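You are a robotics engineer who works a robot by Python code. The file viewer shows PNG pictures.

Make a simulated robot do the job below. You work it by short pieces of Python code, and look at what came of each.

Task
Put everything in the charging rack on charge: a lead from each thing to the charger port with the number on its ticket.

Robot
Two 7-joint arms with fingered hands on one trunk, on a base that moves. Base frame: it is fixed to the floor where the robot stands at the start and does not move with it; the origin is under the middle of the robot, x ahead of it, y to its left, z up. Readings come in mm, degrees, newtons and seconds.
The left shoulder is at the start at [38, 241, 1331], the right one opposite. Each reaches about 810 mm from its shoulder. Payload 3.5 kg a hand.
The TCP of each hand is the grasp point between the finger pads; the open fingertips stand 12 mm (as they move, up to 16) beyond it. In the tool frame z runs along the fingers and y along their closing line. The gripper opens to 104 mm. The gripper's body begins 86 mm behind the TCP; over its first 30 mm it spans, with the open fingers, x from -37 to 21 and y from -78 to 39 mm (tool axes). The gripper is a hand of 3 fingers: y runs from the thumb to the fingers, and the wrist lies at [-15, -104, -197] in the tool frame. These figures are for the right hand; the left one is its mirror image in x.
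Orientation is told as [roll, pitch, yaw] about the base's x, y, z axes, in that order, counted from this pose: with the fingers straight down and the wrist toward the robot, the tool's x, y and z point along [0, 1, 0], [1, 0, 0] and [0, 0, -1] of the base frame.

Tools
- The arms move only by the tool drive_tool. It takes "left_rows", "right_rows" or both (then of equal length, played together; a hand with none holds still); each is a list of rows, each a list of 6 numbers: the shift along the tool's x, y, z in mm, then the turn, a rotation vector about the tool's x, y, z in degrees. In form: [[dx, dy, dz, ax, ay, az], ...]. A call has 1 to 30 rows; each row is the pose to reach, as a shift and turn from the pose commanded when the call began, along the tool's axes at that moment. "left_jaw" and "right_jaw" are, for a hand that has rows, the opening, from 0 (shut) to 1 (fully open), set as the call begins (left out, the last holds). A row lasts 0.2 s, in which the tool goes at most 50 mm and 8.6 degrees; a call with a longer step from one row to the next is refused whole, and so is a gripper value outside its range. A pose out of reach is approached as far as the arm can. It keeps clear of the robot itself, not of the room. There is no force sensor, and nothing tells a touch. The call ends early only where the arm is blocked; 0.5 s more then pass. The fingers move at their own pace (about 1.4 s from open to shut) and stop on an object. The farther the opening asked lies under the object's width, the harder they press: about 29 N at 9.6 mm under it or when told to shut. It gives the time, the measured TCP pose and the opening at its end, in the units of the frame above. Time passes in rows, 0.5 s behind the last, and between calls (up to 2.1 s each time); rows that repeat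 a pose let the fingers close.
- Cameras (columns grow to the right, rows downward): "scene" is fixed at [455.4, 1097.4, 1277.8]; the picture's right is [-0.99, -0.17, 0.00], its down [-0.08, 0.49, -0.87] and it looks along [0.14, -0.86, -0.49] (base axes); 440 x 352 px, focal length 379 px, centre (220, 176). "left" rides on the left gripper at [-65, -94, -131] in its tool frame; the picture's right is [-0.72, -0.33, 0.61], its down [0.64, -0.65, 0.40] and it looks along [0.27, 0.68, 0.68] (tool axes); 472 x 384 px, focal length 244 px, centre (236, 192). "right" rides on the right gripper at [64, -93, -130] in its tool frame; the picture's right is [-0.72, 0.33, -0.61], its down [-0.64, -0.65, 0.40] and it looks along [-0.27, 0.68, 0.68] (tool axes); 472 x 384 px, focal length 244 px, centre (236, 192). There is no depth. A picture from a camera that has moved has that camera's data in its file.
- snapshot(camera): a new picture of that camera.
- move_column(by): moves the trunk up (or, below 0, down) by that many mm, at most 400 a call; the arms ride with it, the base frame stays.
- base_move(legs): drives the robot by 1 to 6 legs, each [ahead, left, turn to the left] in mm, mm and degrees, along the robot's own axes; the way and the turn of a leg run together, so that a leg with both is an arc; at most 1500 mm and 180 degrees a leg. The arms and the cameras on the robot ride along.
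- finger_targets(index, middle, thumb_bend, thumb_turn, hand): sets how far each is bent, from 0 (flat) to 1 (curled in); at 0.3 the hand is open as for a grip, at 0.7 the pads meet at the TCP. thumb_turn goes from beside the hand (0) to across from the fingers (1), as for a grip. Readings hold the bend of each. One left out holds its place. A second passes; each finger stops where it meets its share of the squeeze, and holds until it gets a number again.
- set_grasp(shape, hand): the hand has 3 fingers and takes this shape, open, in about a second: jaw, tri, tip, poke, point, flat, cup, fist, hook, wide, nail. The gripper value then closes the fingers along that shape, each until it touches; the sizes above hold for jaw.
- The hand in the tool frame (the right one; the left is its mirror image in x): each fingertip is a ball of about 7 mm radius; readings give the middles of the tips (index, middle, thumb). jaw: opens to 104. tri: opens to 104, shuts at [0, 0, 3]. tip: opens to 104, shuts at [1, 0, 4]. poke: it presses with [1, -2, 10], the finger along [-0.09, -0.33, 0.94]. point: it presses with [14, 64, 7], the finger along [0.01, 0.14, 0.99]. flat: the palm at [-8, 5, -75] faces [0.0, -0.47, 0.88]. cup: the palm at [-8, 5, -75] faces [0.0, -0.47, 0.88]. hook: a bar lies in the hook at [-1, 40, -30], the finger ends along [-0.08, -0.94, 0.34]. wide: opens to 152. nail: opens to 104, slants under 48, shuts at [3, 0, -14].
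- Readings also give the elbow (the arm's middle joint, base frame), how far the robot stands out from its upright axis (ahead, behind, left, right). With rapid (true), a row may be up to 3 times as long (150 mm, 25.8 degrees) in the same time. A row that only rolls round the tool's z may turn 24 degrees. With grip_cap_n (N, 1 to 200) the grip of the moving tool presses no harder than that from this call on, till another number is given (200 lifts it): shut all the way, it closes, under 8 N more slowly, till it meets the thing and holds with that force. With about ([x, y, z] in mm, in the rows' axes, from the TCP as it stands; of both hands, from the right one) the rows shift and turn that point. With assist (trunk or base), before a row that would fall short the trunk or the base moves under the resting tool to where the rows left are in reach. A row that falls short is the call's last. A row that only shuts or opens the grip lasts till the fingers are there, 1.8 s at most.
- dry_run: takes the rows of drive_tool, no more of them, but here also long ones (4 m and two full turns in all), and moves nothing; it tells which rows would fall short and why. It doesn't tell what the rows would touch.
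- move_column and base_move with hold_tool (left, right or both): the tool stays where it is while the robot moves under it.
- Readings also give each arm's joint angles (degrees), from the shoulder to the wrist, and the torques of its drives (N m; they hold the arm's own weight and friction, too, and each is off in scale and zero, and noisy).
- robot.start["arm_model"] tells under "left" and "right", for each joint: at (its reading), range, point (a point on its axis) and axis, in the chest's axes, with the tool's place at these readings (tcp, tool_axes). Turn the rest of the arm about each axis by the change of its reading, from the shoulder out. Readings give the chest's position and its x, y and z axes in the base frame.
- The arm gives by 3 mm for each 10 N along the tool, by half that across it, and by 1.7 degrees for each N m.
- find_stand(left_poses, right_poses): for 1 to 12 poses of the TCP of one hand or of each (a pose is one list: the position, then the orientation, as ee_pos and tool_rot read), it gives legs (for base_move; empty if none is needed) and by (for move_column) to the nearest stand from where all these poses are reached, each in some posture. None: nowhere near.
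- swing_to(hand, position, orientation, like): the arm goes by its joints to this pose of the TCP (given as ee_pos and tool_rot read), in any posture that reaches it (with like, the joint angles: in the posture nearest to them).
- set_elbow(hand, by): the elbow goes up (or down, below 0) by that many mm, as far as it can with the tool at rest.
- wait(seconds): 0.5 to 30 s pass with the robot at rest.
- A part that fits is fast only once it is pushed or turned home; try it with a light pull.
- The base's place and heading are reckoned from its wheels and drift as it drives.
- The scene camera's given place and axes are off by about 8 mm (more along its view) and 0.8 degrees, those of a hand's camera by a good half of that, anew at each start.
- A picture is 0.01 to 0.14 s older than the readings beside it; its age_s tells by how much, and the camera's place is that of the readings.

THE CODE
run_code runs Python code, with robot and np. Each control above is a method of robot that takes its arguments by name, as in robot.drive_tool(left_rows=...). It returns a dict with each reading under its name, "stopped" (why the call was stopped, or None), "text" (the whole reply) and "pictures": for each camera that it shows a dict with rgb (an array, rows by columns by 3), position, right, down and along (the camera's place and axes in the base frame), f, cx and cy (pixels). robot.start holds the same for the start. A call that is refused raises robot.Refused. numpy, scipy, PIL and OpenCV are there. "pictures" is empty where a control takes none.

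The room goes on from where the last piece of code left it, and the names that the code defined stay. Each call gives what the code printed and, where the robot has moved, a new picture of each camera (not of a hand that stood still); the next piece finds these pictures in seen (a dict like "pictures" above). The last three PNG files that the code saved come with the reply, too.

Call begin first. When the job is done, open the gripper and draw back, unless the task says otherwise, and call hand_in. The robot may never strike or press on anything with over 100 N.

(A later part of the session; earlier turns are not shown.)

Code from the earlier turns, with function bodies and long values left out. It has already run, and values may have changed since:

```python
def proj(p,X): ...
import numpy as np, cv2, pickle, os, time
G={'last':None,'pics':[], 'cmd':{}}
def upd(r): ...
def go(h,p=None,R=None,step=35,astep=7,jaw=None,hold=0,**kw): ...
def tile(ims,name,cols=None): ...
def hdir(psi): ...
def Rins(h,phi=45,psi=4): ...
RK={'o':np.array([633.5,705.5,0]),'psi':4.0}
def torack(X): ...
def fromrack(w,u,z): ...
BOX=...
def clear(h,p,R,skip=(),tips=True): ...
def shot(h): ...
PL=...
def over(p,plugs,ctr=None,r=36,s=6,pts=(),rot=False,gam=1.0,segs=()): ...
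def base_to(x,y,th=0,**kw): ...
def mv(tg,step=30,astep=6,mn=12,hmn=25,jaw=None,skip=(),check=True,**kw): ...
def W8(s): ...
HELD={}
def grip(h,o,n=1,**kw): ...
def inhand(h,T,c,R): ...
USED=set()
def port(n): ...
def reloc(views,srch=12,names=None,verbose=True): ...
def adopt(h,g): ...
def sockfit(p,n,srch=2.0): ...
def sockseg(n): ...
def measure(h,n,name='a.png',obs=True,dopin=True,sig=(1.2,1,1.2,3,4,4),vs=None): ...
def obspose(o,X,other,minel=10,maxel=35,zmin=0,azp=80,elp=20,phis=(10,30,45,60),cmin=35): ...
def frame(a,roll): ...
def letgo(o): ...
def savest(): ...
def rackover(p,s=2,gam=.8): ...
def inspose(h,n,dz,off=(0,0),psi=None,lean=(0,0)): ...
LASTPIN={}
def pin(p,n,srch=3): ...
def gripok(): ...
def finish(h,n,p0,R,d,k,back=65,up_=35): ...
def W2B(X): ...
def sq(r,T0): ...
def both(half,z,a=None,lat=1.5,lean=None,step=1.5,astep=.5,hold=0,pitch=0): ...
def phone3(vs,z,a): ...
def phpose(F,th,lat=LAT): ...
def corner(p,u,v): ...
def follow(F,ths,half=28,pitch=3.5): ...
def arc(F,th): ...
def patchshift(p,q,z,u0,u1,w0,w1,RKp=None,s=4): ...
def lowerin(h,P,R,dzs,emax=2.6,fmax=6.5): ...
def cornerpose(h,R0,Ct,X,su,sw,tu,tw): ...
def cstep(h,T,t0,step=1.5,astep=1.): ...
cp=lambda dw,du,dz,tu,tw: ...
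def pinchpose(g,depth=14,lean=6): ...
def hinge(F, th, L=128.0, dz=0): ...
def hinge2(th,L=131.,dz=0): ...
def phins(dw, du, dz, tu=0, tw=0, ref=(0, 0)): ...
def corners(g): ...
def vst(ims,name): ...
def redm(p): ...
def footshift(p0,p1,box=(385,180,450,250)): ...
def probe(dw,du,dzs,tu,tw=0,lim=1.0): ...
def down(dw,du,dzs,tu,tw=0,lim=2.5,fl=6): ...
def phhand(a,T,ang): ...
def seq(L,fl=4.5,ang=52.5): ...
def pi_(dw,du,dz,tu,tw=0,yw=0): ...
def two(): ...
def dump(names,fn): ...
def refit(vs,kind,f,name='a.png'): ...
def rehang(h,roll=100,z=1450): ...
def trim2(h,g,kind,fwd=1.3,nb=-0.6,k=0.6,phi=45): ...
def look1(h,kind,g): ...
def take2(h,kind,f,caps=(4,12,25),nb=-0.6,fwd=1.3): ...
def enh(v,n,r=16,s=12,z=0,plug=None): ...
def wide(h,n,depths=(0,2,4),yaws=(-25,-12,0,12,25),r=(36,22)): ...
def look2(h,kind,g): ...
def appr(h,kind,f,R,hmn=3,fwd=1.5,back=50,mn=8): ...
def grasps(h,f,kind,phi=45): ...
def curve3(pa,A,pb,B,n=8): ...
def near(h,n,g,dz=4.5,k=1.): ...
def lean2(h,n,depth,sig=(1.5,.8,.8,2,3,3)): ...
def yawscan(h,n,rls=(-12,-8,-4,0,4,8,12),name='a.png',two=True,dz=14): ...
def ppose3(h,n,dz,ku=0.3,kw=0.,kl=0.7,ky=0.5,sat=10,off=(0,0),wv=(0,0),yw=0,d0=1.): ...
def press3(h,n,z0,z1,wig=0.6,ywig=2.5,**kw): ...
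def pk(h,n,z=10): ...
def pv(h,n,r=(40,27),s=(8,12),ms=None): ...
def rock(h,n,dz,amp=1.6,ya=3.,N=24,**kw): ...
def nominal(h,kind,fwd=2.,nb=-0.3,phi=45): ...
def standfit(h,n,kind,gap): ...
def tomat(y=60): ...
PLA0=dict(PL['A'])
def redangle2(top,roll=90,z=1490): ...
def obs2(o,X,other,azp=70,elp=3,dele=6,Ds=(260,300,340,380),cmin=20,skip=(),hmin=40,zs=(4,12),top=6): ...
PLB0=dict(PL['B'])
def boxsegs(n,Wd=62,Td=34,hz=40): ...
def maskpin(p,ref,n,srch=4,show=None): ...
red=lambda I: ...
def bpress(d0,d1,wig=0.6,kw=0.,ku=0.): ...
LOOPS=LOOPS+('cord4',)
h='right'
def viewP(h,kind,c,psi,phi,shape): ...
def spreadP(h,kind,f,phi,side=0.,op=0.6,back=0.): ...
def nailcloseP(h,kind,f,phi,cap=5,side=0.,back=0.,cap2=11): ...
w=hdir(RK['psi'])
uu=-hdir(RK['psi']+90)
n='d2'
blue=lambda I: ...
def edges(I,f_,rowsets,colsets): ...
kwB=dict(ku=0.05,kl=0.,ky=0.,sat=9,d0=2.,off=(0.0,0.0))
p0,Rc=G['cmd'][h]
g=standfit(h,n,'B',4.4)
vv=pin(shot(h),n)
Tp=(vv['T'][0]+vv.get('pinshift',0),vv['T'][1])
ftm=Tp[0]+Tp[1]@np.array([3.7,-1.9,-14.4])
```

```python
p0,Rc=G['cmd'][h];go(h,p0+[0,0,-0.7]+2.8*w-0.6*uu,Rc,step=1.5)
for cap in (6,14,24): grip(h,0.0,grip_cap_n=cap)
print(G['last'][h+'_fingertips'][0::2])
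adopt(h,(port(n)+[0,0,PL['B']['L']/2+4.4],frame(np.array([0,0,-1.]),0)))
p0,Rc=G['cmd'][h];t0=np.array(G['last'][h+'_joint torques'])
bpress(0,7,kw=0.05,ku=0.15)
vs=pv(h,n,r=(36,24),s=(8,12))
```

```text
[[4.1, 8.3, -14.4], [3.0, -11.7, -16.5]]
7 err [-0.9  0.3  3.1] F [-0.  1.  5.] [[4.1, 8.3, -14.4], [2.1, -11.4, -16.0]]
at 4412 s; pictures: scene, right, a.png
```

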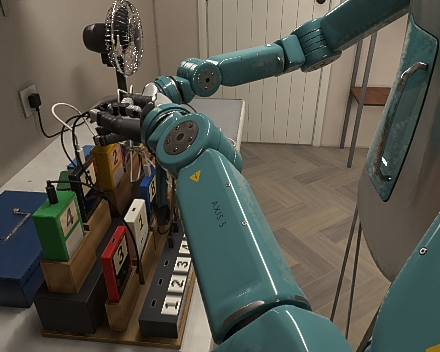

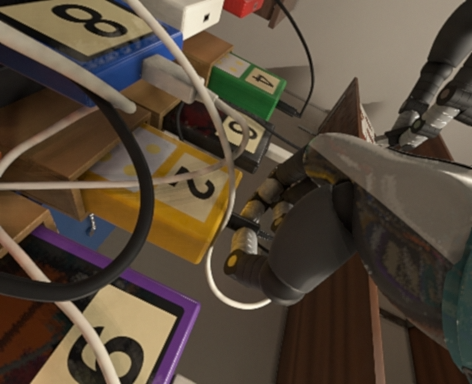

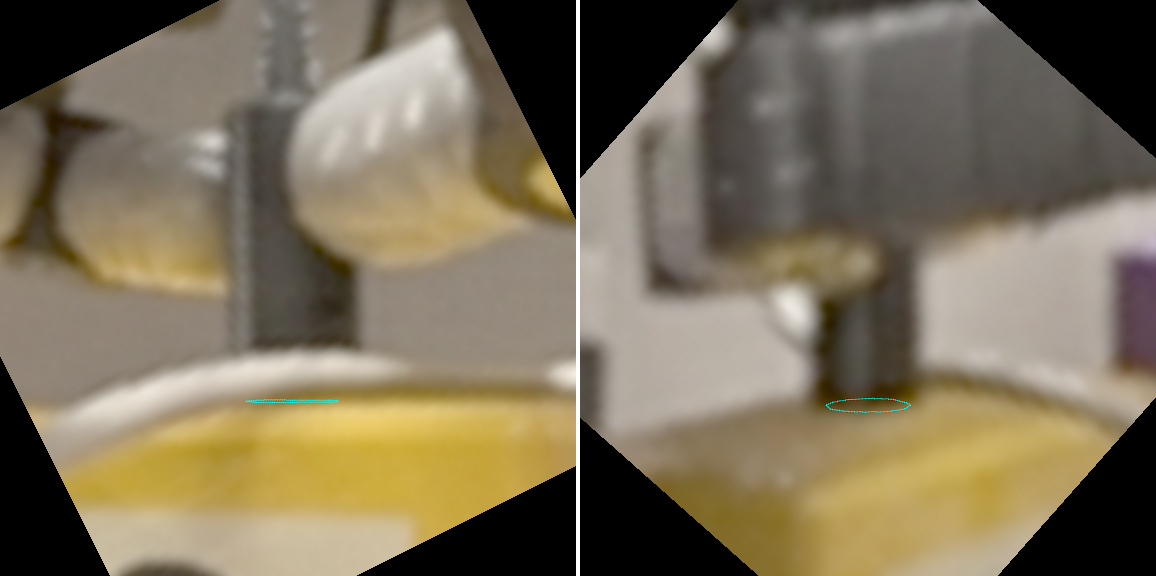

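```python
bpress(7,12.5,kw=0.08,ku=0.15,wig=0.4)
go(h,p0+[0,0,-5.0],Rc,step=1.5);print('unloaded',(G['meas'][h][0]-G['cmd'][h][0]).round(1))
grip(h,0.2,grip_cap_n=200);G['contact'][h]=False;HELD.pop(h,None);USED.add(n);savest()
p1=G['cmd'][h][0];mv({h:[(p1-20*w+[0,0,8],None),(p1-55*w+[0,0,35],None)]},step=7,check=False);W8(.5)
vs=pk(h,n)
tile([over(vs[0],[],port(n)+[0,0,10],r=60,s=7,rot=True,gam=.55),over(vs[1],[],port(n)+[0,0,10],r=40,s=10,rot=True,gam=.55,segs=sockseg(n))],'a.png');gripok()
```

```text
12.5 err [-0.3  2.6  7.3] F [-1.  0. 10.] [[4.1, 8.3, -14.4], [3.6, -11.7, -16.3]]
unloaded [ 0.3 -1.1  0.7]
left [-0.5, 11.7, 3.6] [-0.3, -15.0, 3.1]
at 4421 s; pictures: scene, right, a.png
```

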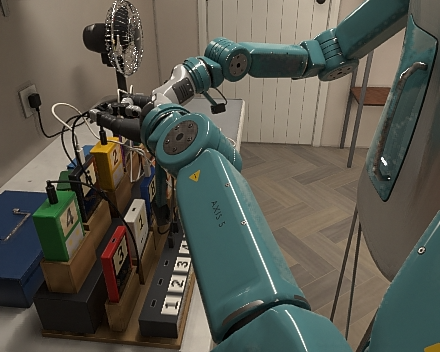

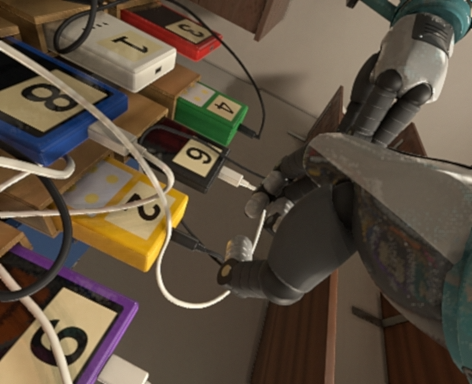

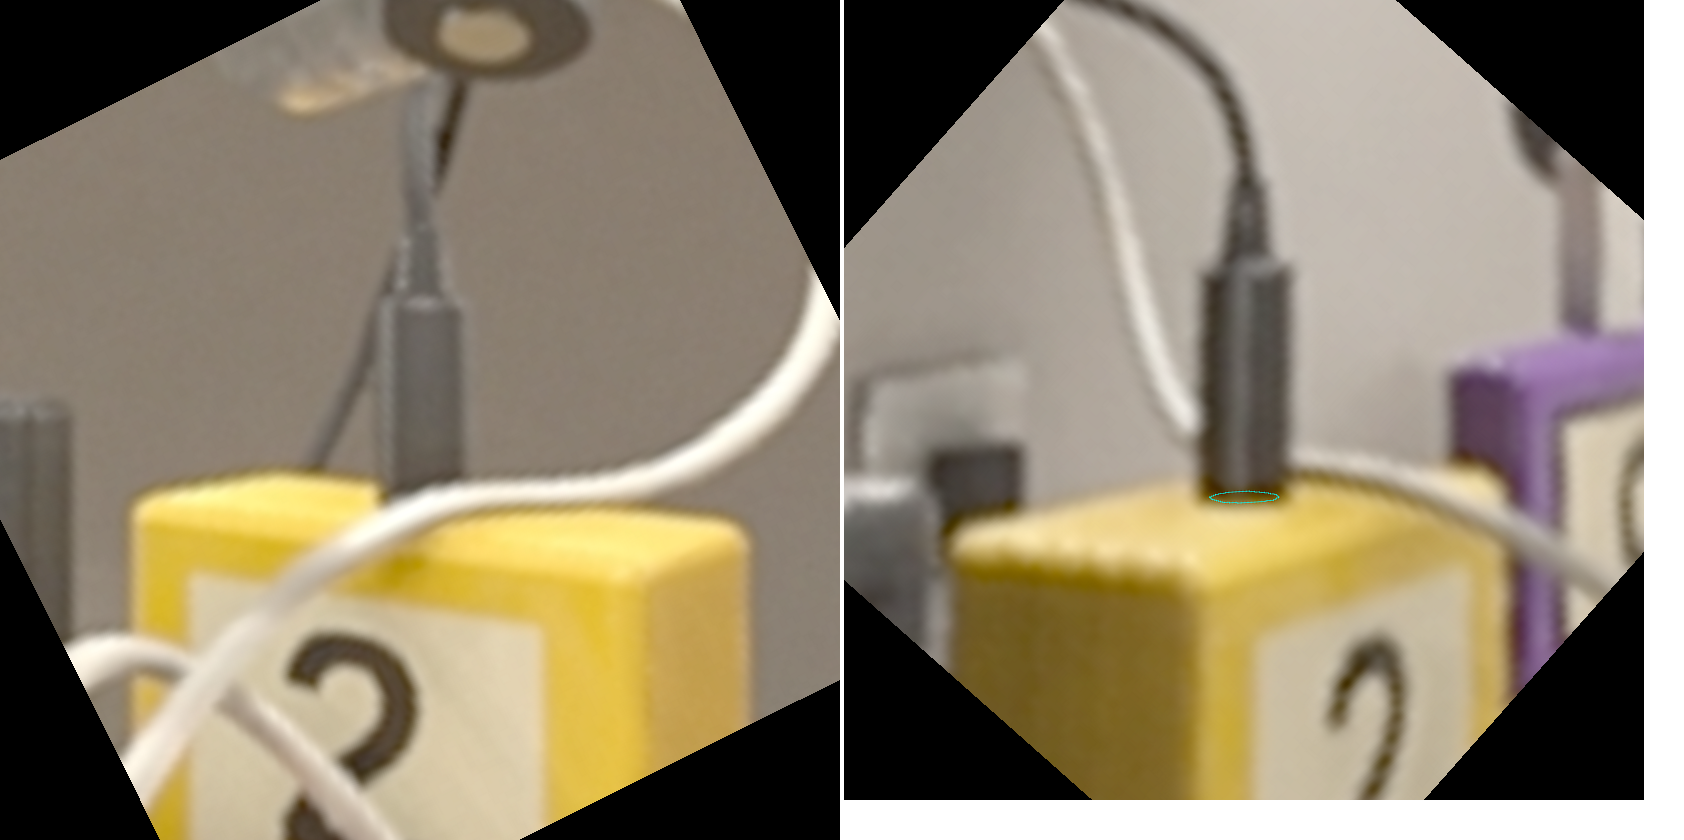

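```python
open('/workdir/notes.txt','a').write('\nd2 barrel home t=4421 (right, nail phi28). A in left -> p2.\n')
BOX['d2plug']=([124,200,965],[138,214,1000]);PL['B']=dict(PLB0)
h='left';o='right';n='p2'
pr0=G['cmd']['right'][0];Rl=Rins('left',45,RK['psi'])
mv({'right':[(pr0-40*w+[0,0,40]+20*uu,None),(fromrack(-10,260,1060),Rins('right',50,RK['psi']))],'left':[(fromrack(60,68,1050),Rins('left',25,RK['psi'])),(fromrack(50,64,975),Rl)]},step=12,skip=LOOPS)
a_=shot('left');b_=shot('right');tile([rackover(a_),over(b_,[],fromrack(60,90,900),r=90,s=5,rot=True,gam=.6)],'a.png');gripok()
```

```text
left [-0.5, 11.7, 3.6] [-0.3, -15.0, 3.1]
at 4424 s; pictures: scene, right, left, a.png
```

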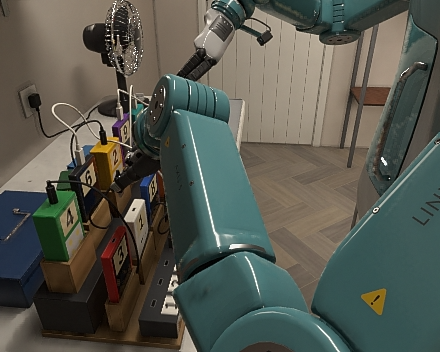

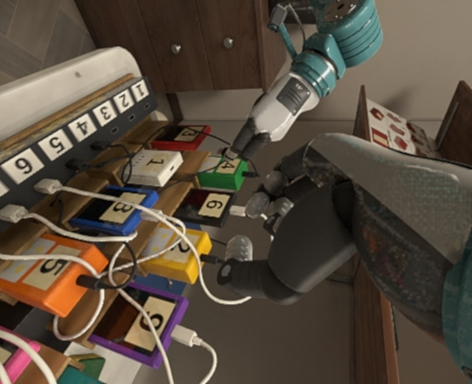

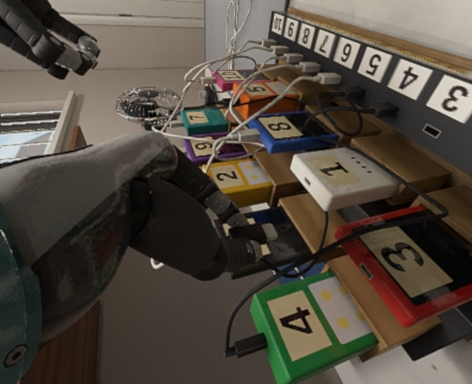

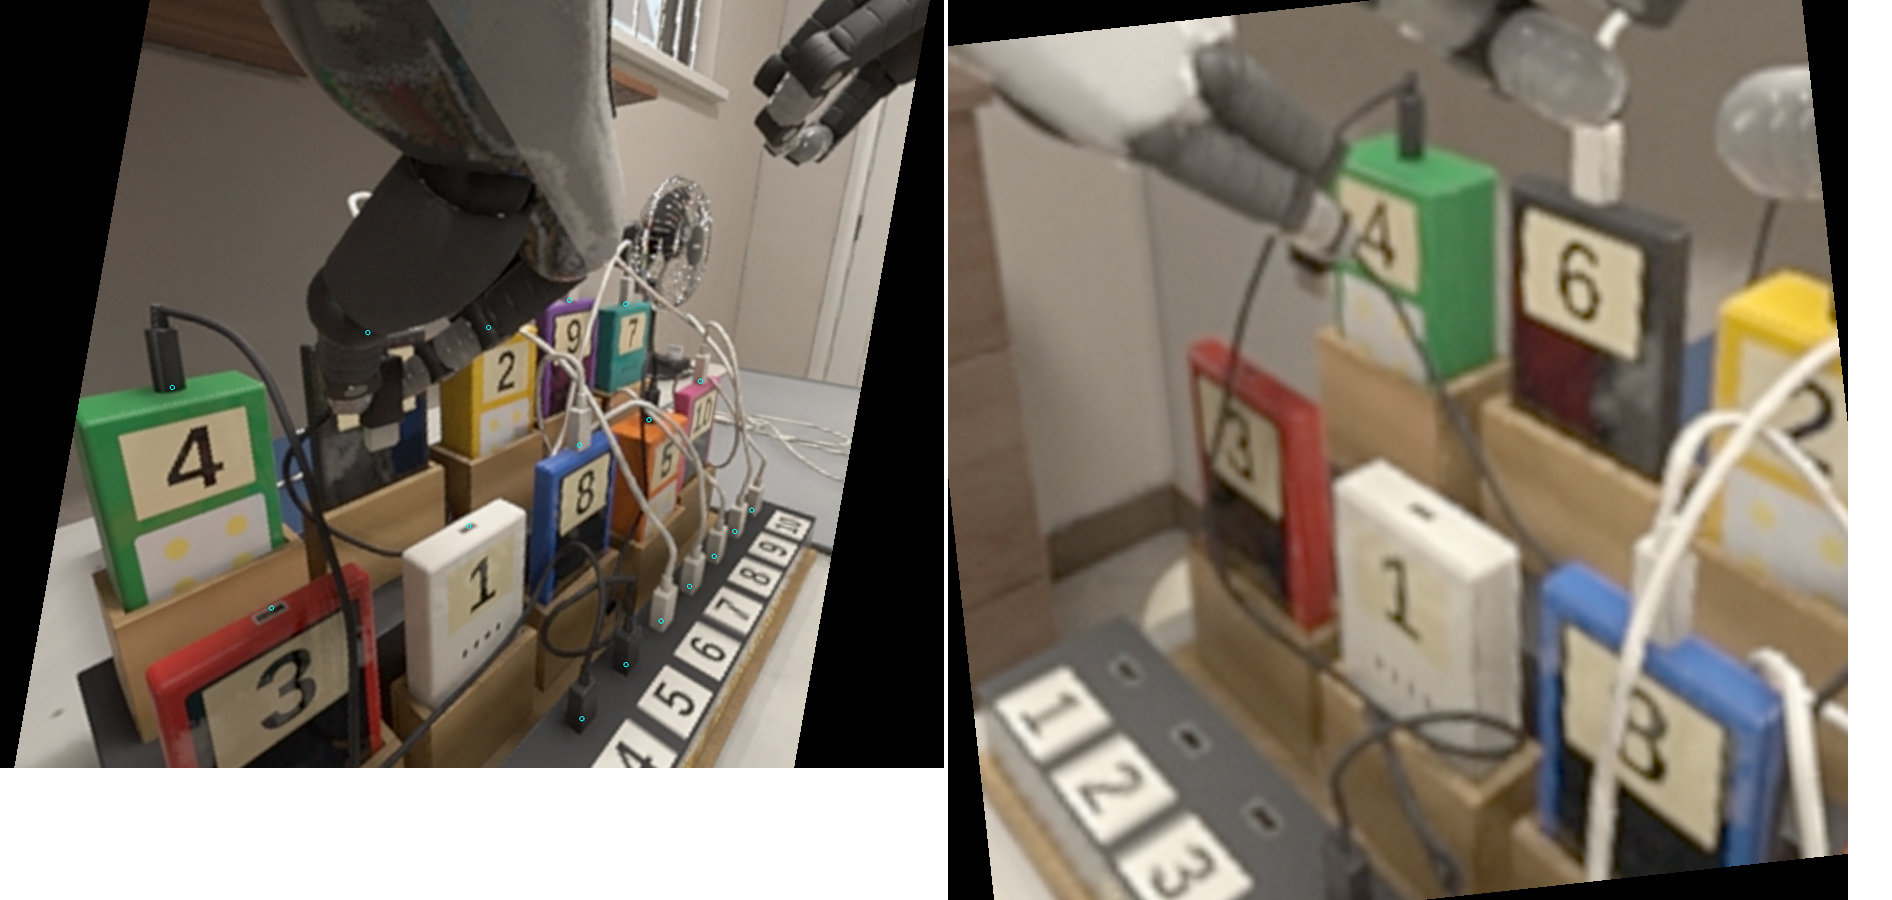

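```python
base_to(100,660,hold_tool='both')
upd(robot.set_grasp(shape='tip',hand='right'))
mv({'left':[(fromrack(10,62,950),Rl),(fromrack(-25,58,925),Rl),(fromrack(-30,50,880),Rl)],'right':(fromrack(-70,240,990),Rins('right',50,RK['psi']))},step=10,skip=LOOPS,jaw={'right':0.06},mn=8)
vs=[shot('left'),shot('right')];reloc(vs,12);print(RK);w=hdir(RK['psi']); uu=-hdir(RK['psi']+90)
tile([rackover(vs[0]),over(vs[1],[],fromrack(30,80,870),r=90,s=5,rot=True,gam=.6)],'a.png');gripok()
```

```text
reloc n 7 shift [-0.52  0.39  0.16 -0.51] err med/max 0.2 0.33
reloc n 7 shift [ 0.01  0.01  0.05 -0.  ] err med/max 0.2 0.29
{'o': array([581.78, 757.81,   0.23]), 'psi': np.float64(11.365929340307165)}
left [-0.5, 11.7, 3.6] [-0.3, -15.0, 3.1]
at 4432 s; pictures: scene, right, left, a.png
```

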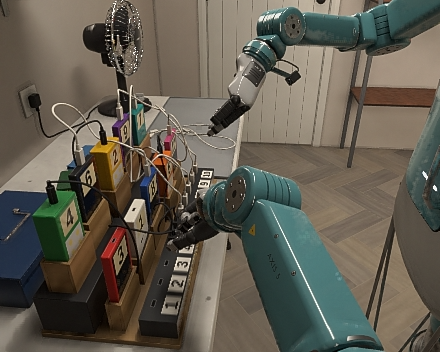

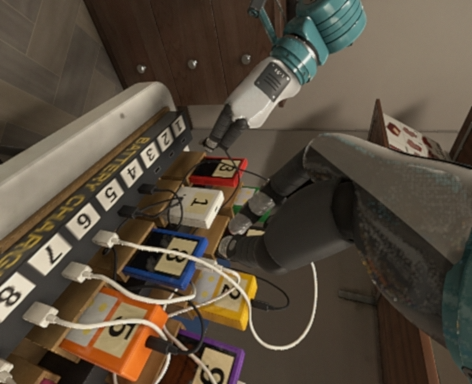

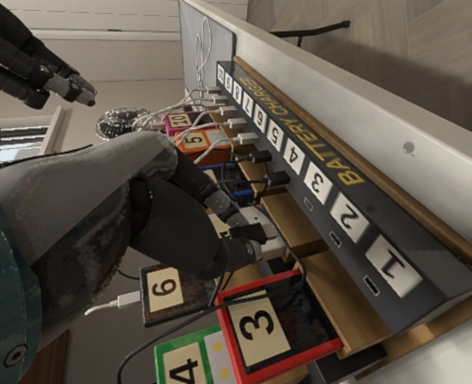

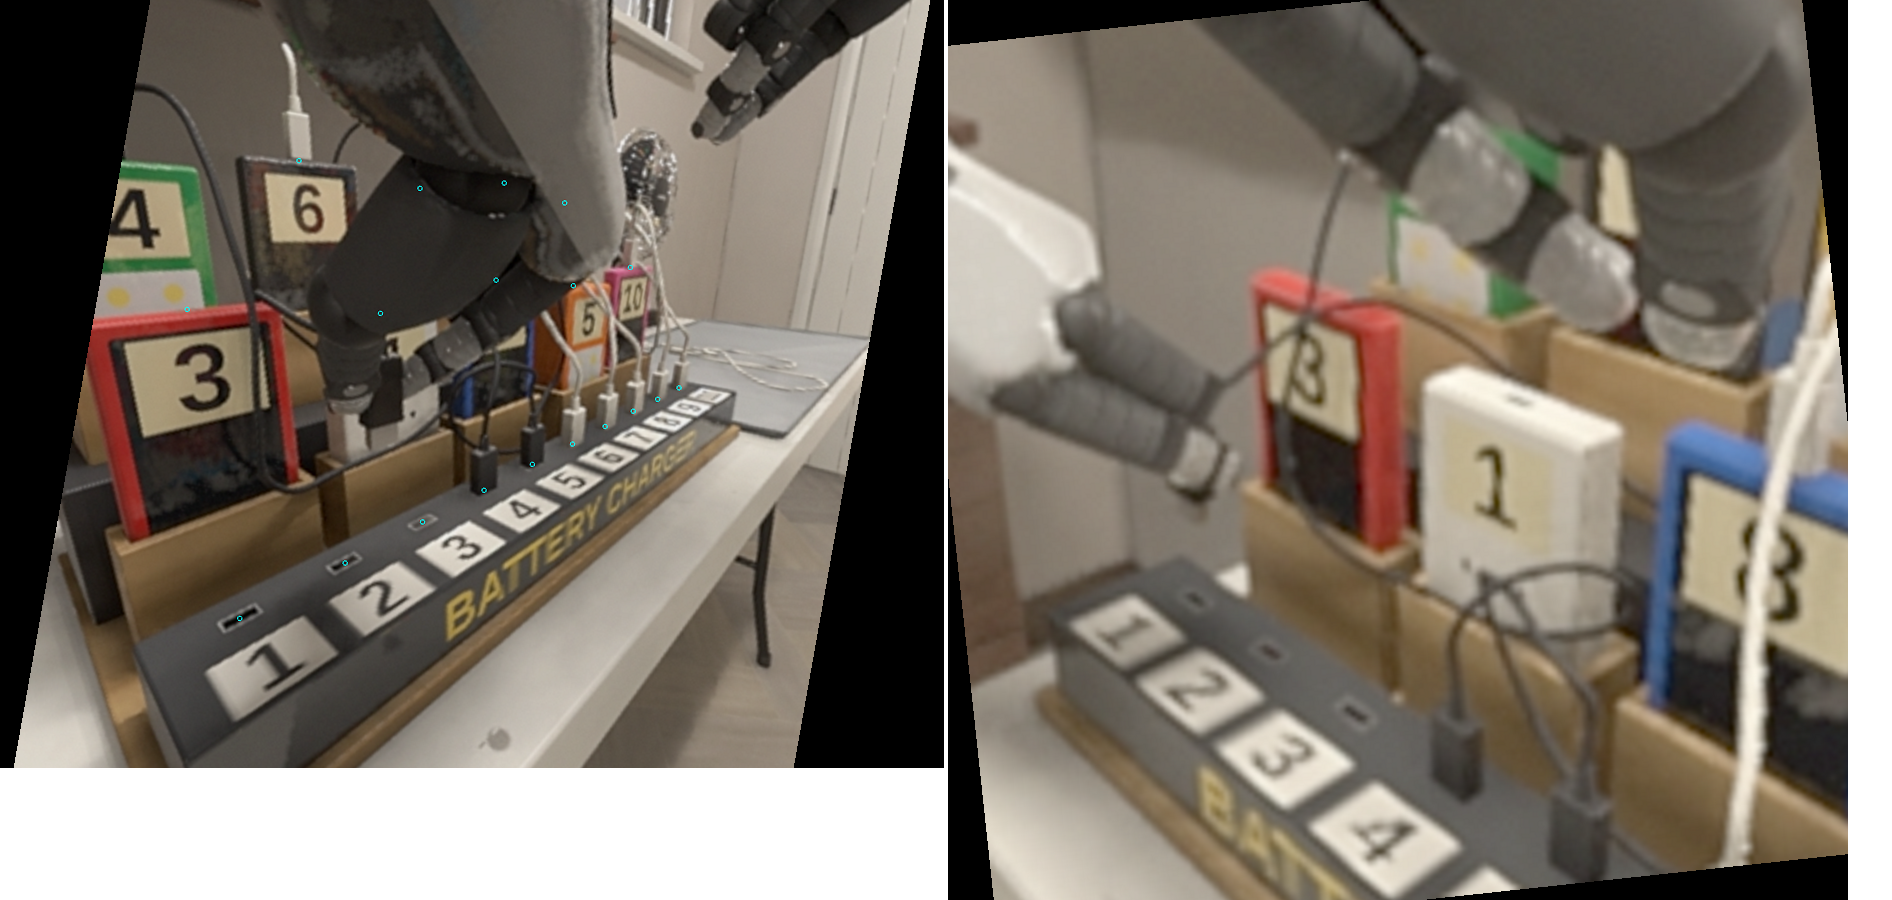

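```python
LASTPIN.clear()
ps=inspose(h,n,4);ob=obspose(o,port(n),ps,minel=16,maxel=40,azp=58,elp=24,cmin=22);print(torack(ob[0]),clear(o,*ob))
mv({h:[(ps[0]-15*w+[0,0,40],ps[1]),(ps[0]+[0,0,18],ps[1])],o:[(ob[0]-30*w+[0,0,30],ob[1]),ob]},step=13,mn=3,skip=LOOPS)
mv({h:inspose(h,n,10)},step=5,check=False);W8(.5)
g,vs=measure(h,n,sig=(.8,.7,.8,2,2,2));print(inhand(h,vs[0]['T'],g[0],g[1]))
adopt(h,g)
mv({h:inspose(h,n,5)},step=3,check=False);W8(.5)
g=yawscan(h,n,name='b.png')
```

```text
obs [581.66 579.85 925.64] el,az,D,clr,hh,los,phi,dps [25, 51, 320, 46, 55, 12, 30, 0]
[-35.19 174.45 925.42] (46.4, 'loop5', 11)
no pin in left
no pin in right
p2 tip(w,u,z) [-1.21 -1.07  9.85] pred [-0.1 -0.  10.1] lean(w,u) -1.8 -0.9 yaw -0.1 sc 2.46 pins [[0.0], [0.0]]
{'fwd': 2.0, 'y': -0.8, 'n': -0.5, 'phi': 43.6, 'skew': -2.2, 'roll': 1.5}
no pin in left
no pin in right
-12 [-1.1 -1.7  4.3] lean -1.3 -3.8 yaw 11.8 2.04
-8 [-0.4 -1.3  4.9] lean 0.3 -2.4 yaw 7.9 2.14
-4 [-0.2 -1.   4.9] lean 0.3 -1.5 yaw 3.9 2.19
0 [-0.2 -0.8  4.8] lean 0.5 -0.8 yaw -0.0 2.2
4 [ 0.  -0.7  4.8] lean 0.6 -0.2 yaw -4.0 2.2
8 [-0.1 -0.8  4.8] lean 0.6 -0.3 yaw -8.0 2.18
12 [-0.1 -0.8  4.8] lean 0.9 -0.2 yaw -11.9 2.14
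=> tip [-0.1 -0.9  4.8] yaw -1.7 [[-0.5, 11.7, 3.6], [-0.3, -15.0, 3.1]] [[0.0], [0.0]]
at 4437 s; pictures: scene, right, left, a.png, b.png
```

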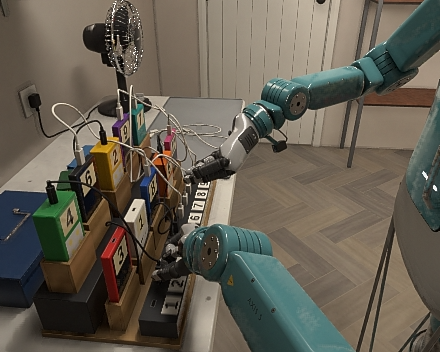

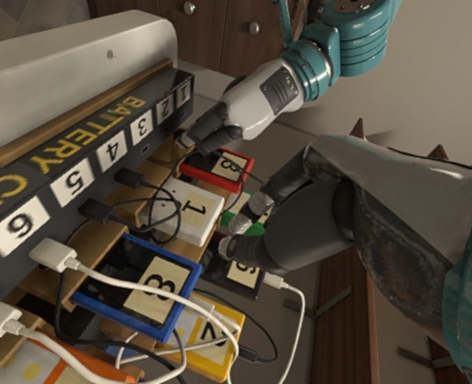

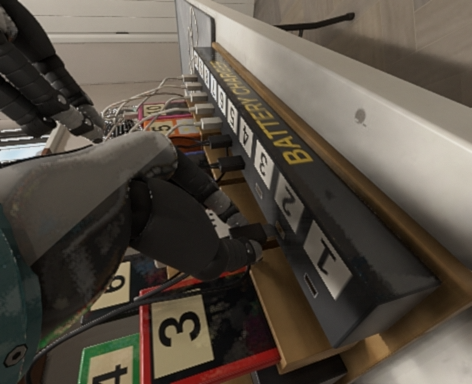

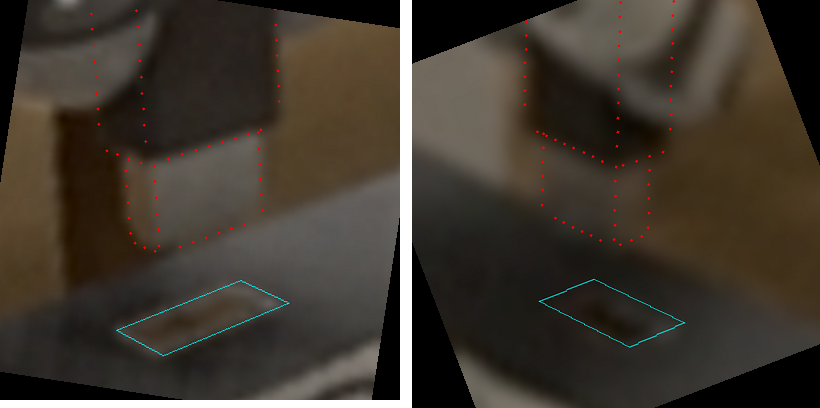

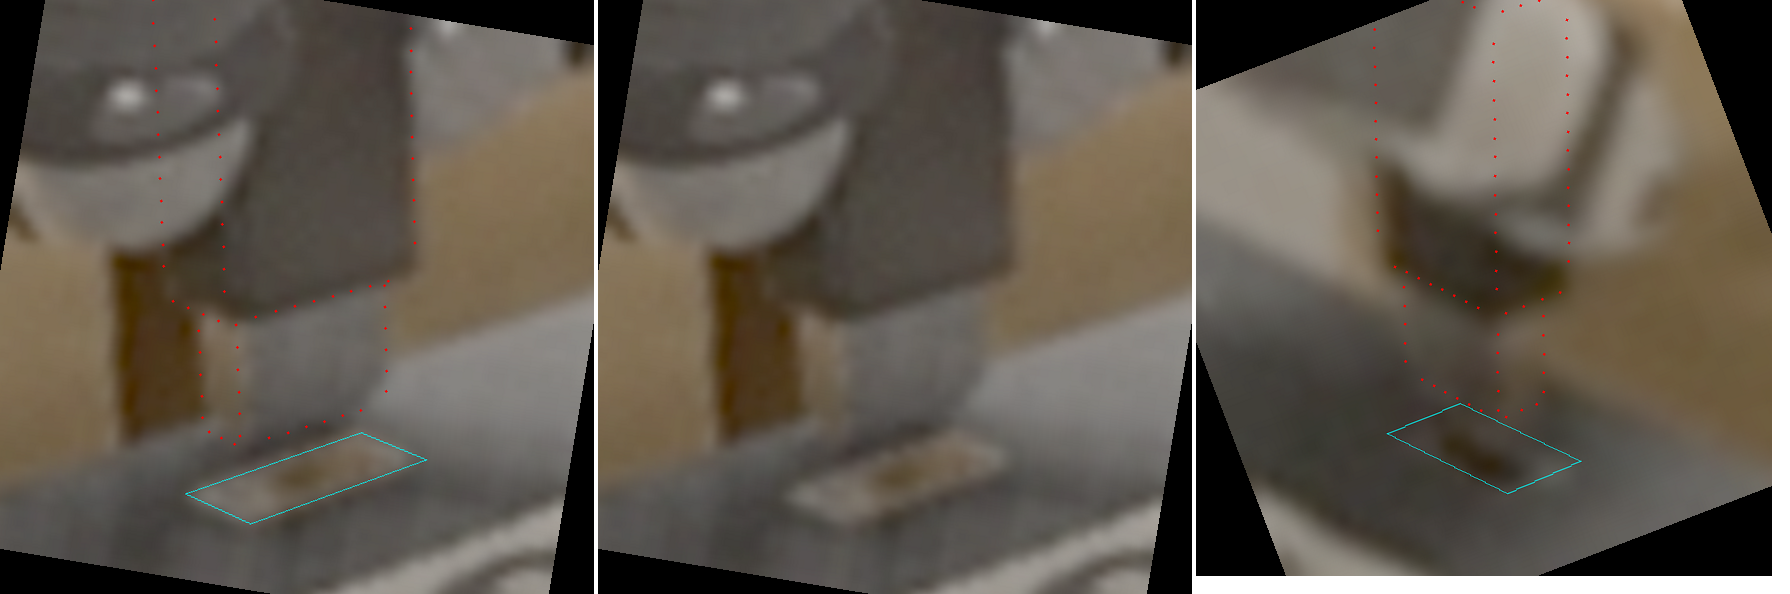

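```python
adopt(h,g)
go(h,*inspose(h,n,3,off=(0.15,-0.6)),step=2);W8(.5)
g=yawscan(h,n,rls=(-6,-3,0,3,6),name='b.png')
vs=pk(h,n);print([(sockfit(v,n),proj(v,port(n))) for v in vs])
```

```text
no pin in left
no pin in right
-6 [-0.3 -1.3  3.3] lean -0.6 -0.9 yaw 6.1 2.42
-3 [-0.3 -1.3  3.3] lean -0.6 -0.7 yaw 3.1 2.43
0 [-0.4 -1.3  3.3] lean -0.6 -0.3 yaw 0.2 2.42
3 [-0.6 -1.4  3.4] lean -0.7 -0.2 yaw -2.8 2.42
6 [-0.5 -1.4  3.4] lean -0.4 -0.0 yaw -5.8 2.4
=> tip [-0.4 -1.3  3.3] yaw 0.8 [[-0.5, 11.7, 3.6], [-0.3, -15.0, 3.1]] [[0.0], [0.0]]
[(None, array([278.3 , 229.55])), (None, array([166.72, 130.4 ]))]
at 4438 s; pictures: scene, b.png
```

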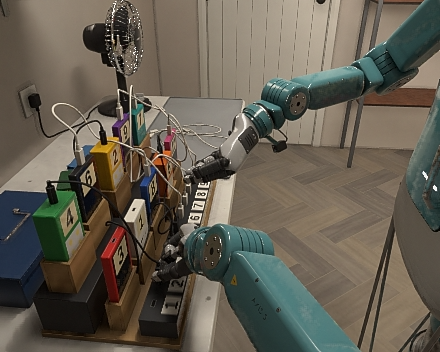

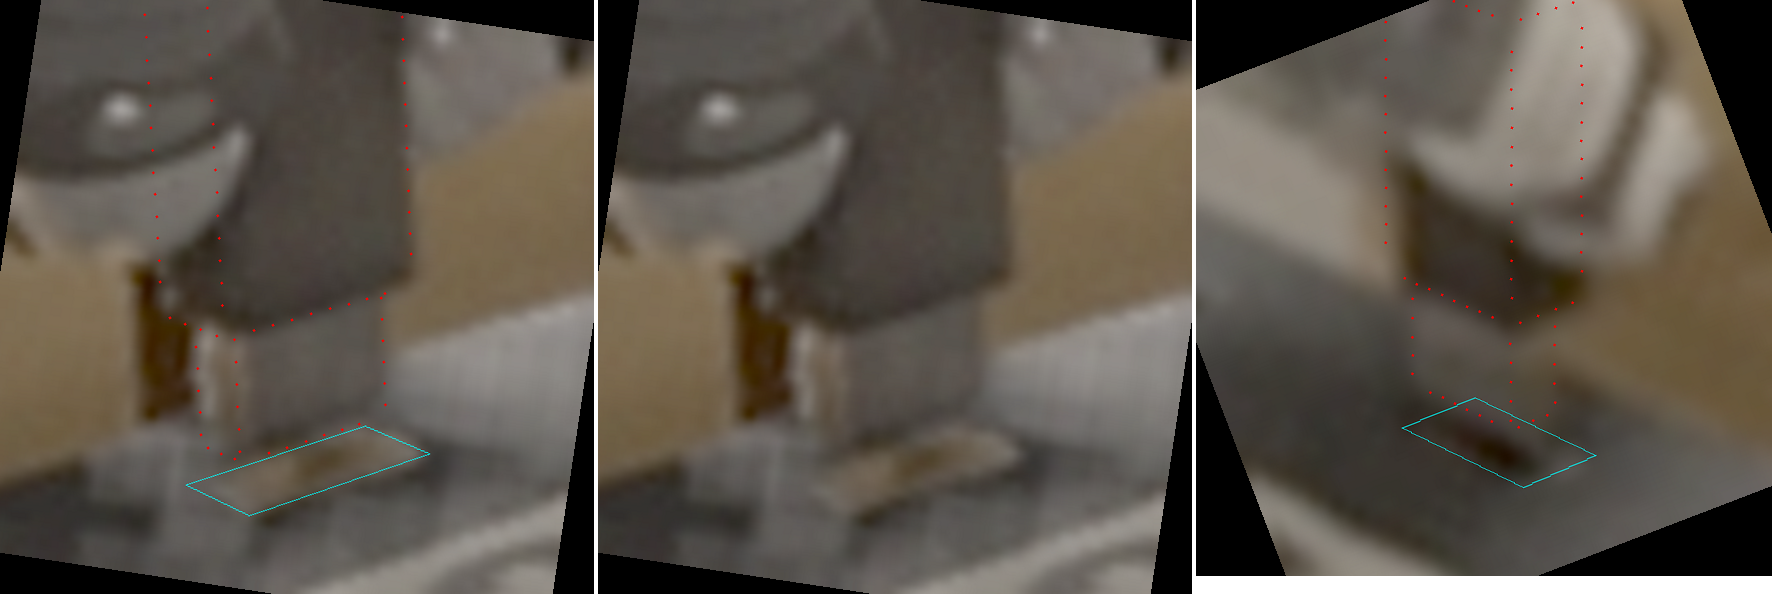

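```python
print((G['meas'][h][0]-G['cmd'][h][0]))
kw0=dict(ku=0.1,kl=0.3,ky=0.1,sat=9,d0=2.,off=(-0.1,0.15))
press3(h,n,1.5,-4,ywig=2.5,wig=0.7,**kw0);vs=pv(h,n,r=(30,20),s=(10,15))
```

```text
[-0.17  0.35  0.33]
dz -4 err [ 0.2 -0.8  1.8] F [ 1. -2.  1.] [[-0.5, 11.7, 3.6], [0.6, -14.4, 3.8]]
at 4442 s; pictures: scene, left, a.png
```

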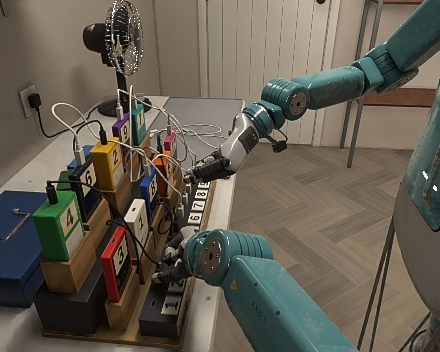

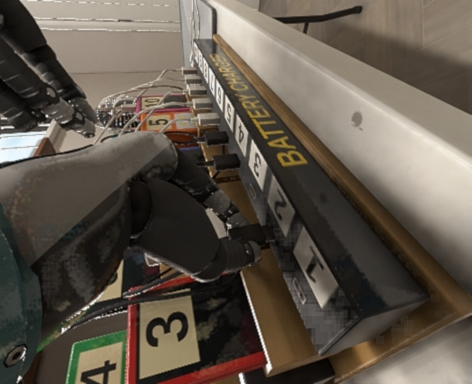

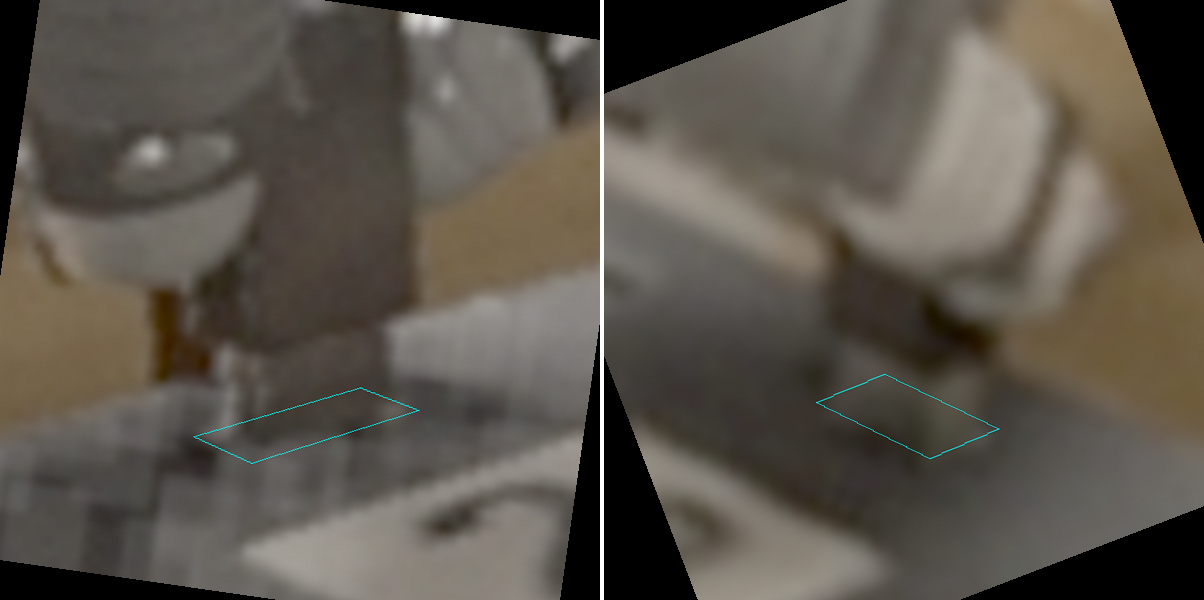

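```python
kw_=dict(ku=0.22,kl=0.55,ky=0.3,sat=9,d0=2.,off=(-0.1,0.15))
press3(h,n,-4,-6,ywig=2.5,wig=0.7,**kw_);rock(h,n,-6.5,amp=1.3,N=16,**kw_);vs=pv(h,n,r=(30,20),s=(10,15))
```

```text
dz -6 err [ 0.4 -1.3  2.4] F [1. 0. 4.] [[-0.5, 11.7, 3.6], [1.2, -12.9, 3.6]]
rock -6.5 err [-0.3  0.   1.5] F [ 2. -0.  3.] [[-0.5, 11.7, 3.6], [-0.4, -12.9, 2.5]]
at 4447 s; pictures: scene, a.png
```

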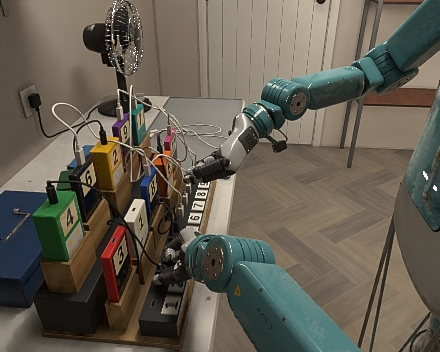

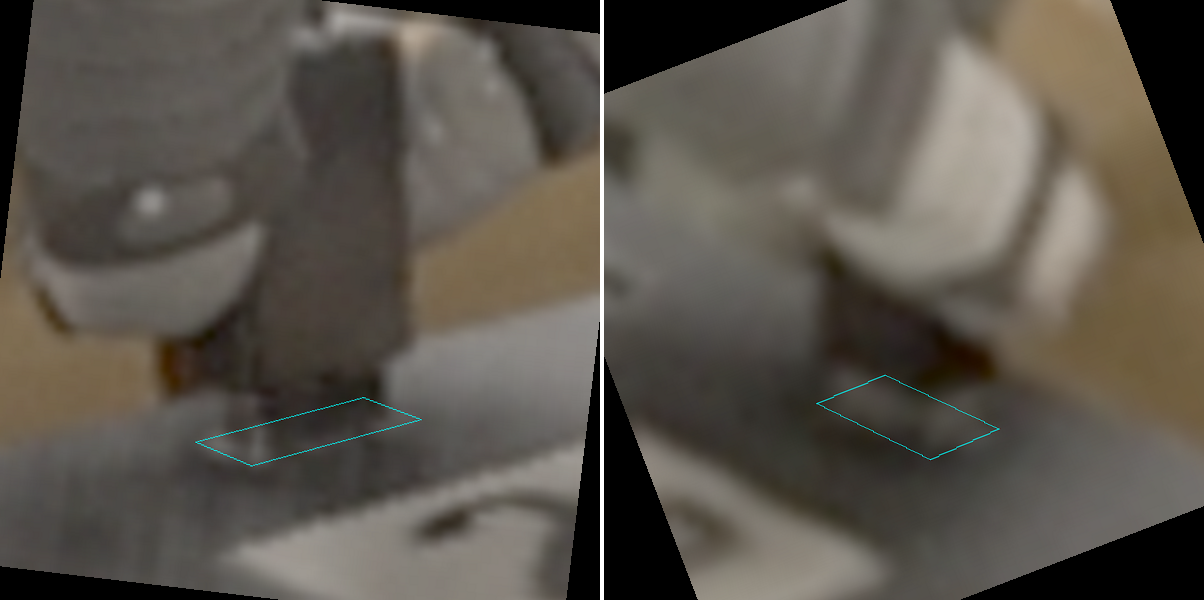

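```python
press3(h,n,-6.5,-11,ywig=2.5,wig=0.7,**kw_);vs=pv(h,n,r=(30,20),s=(10,15))
```

```text
dz -11 err [ 1.2 -0.6  4.2] F [ 4. -1.  7.] [[-1.1, 9.8, 4.0], [-0.4, -12.9, 2.5]]
at 4450 s; pictures: scene, a.png
```

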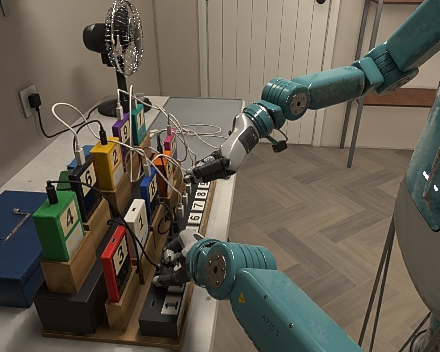

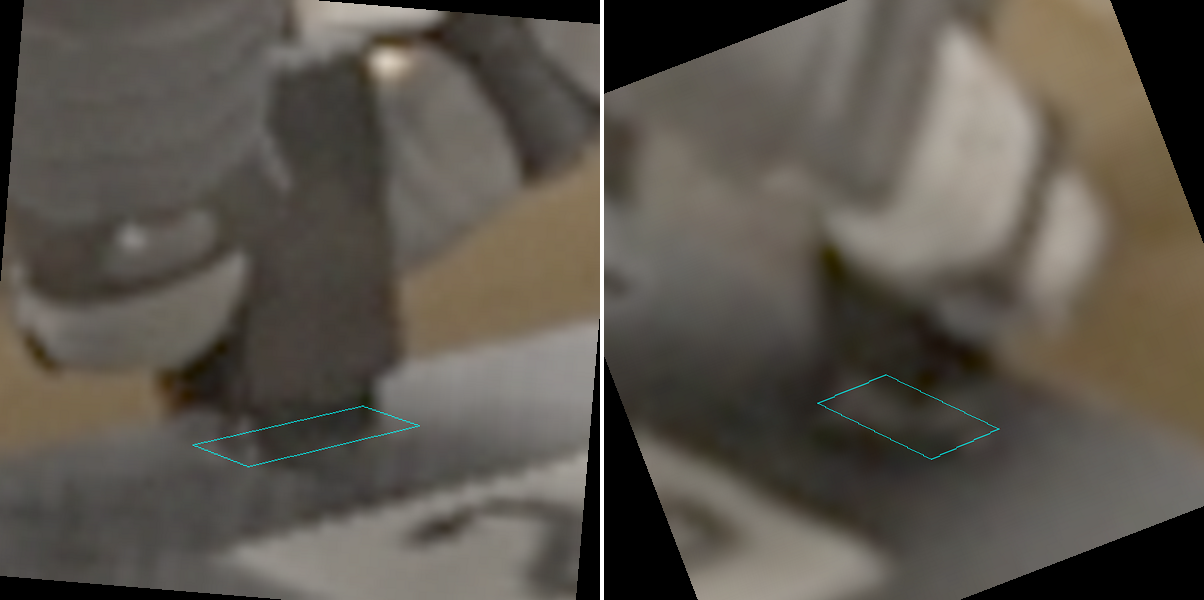

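```python
kw_=dict(ku=0.08,kl=0.45,ky=0.3,sat=9,d0=2.,off=(-0.6,0.5))
press3(h,n,-11,-15,ywig=2.5,wig=0.7,**kw_);vs=pv(h,n,r=(30,20),s=(10,15))
```

```text
dz -15 err [ 1.1 -0.1  4.3] F [1. 2. 7.] [[-1.1, 9.8, 4.0], [0.2, -13.7, 2.8]]
at 4453 s; pictures: scene, left, a.png
```

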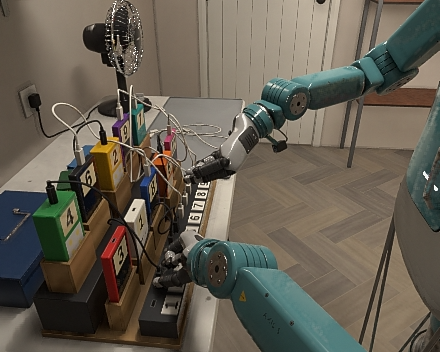

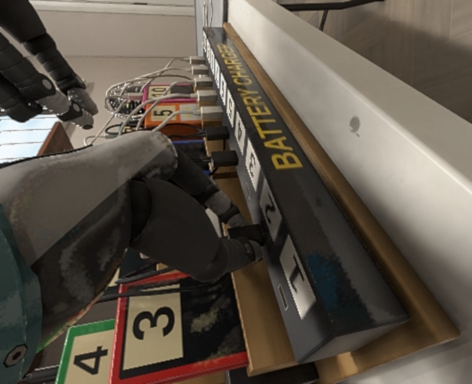

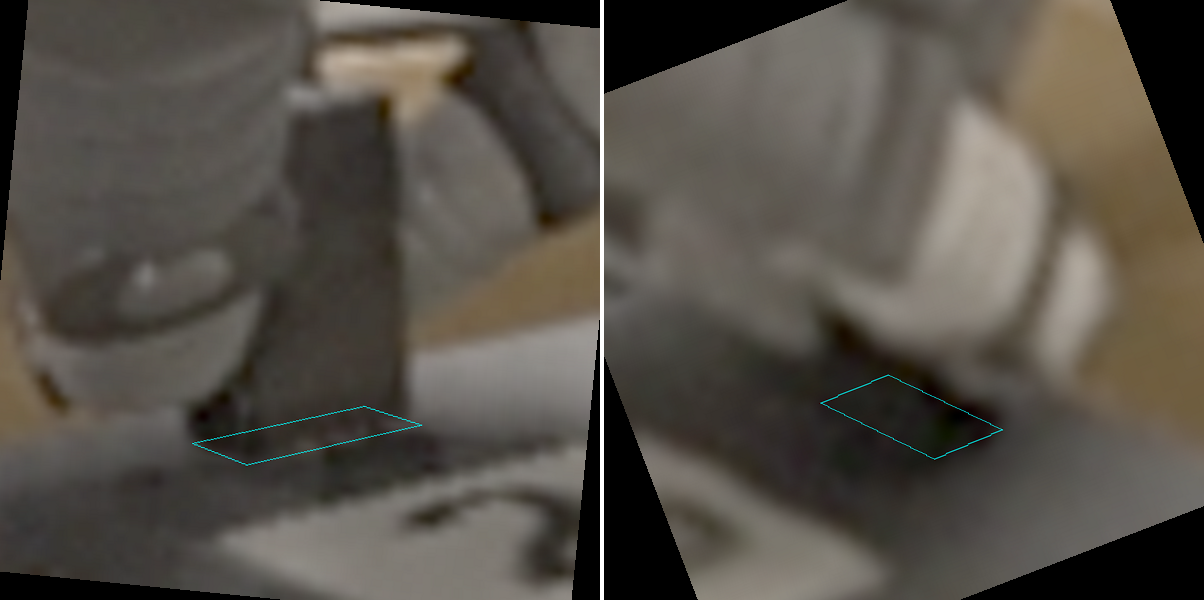

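```python
press3(h,n,-15,-17.5,ywig=2,wig=0.5,**kw_)
p0,Rc=G['cmd'][h]; ims=finish(h,n,p0,Rc,-6.5,'A',back=55,up_=45); tile(ims,'a.png')
BOX['p2']=([-5,37,790],[5,55,826]);PL['A']=dict(PLA0)
open('/workdir/notes.txt','a').write('\nd2-p2 done t=4465. left: d3,d1 whites.\n')
```

```text
dz -17.5 err [ 0.5 -0.2  6.6] F [ 1.  1. 10.] [[-1.1, 9.8, 4.0], [0.2, -13.7, 2.8]]
unloaded [ 0.2 -0.3  1.7]
p2 seat offset (w,u,z) [-0.4 -0.1  0.1] 2.87
at 4462 s; pictures: scene, left, a.png
```

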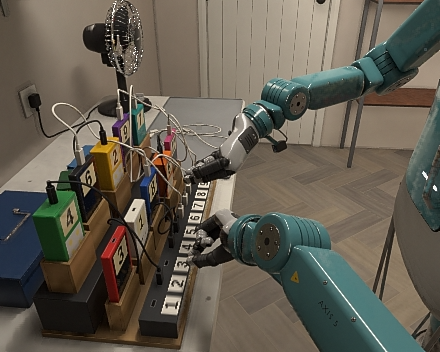

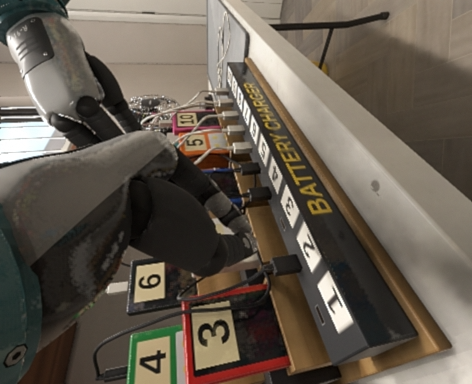

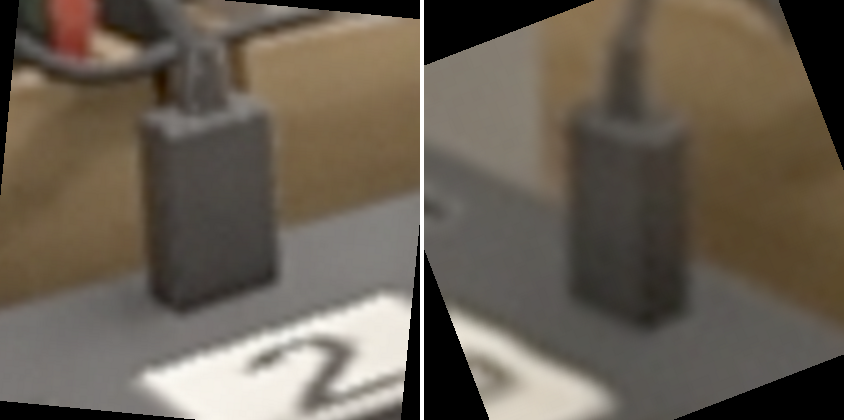

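```python
pl0=G['cmd']['left'][0];pr0=G['cmd']['right'][0]
mv({'left':[(pl0-15*w+[0,0,50],None),(fromrack(-30,-50,1010),Rins('left',45,RK['psi']))],'right':[(pr0-20*w+[0,0,30],None),(fromrack(-30,190,1030),Rins('right',50,RK['psi']))]},step=16,skip=LOOPS)
a_=shot('left');b_=shot('right');tile([over(a_,[],fromrack(40,70,880),r=110,s=4,rot=True,gam=.6),over(b_,[],fromrack(40,70,880),r=110,s=4,rot=True,gam=.6)],'a.png')
```

```text
at 4465 s; pictures: scene, right, left, a.png
```

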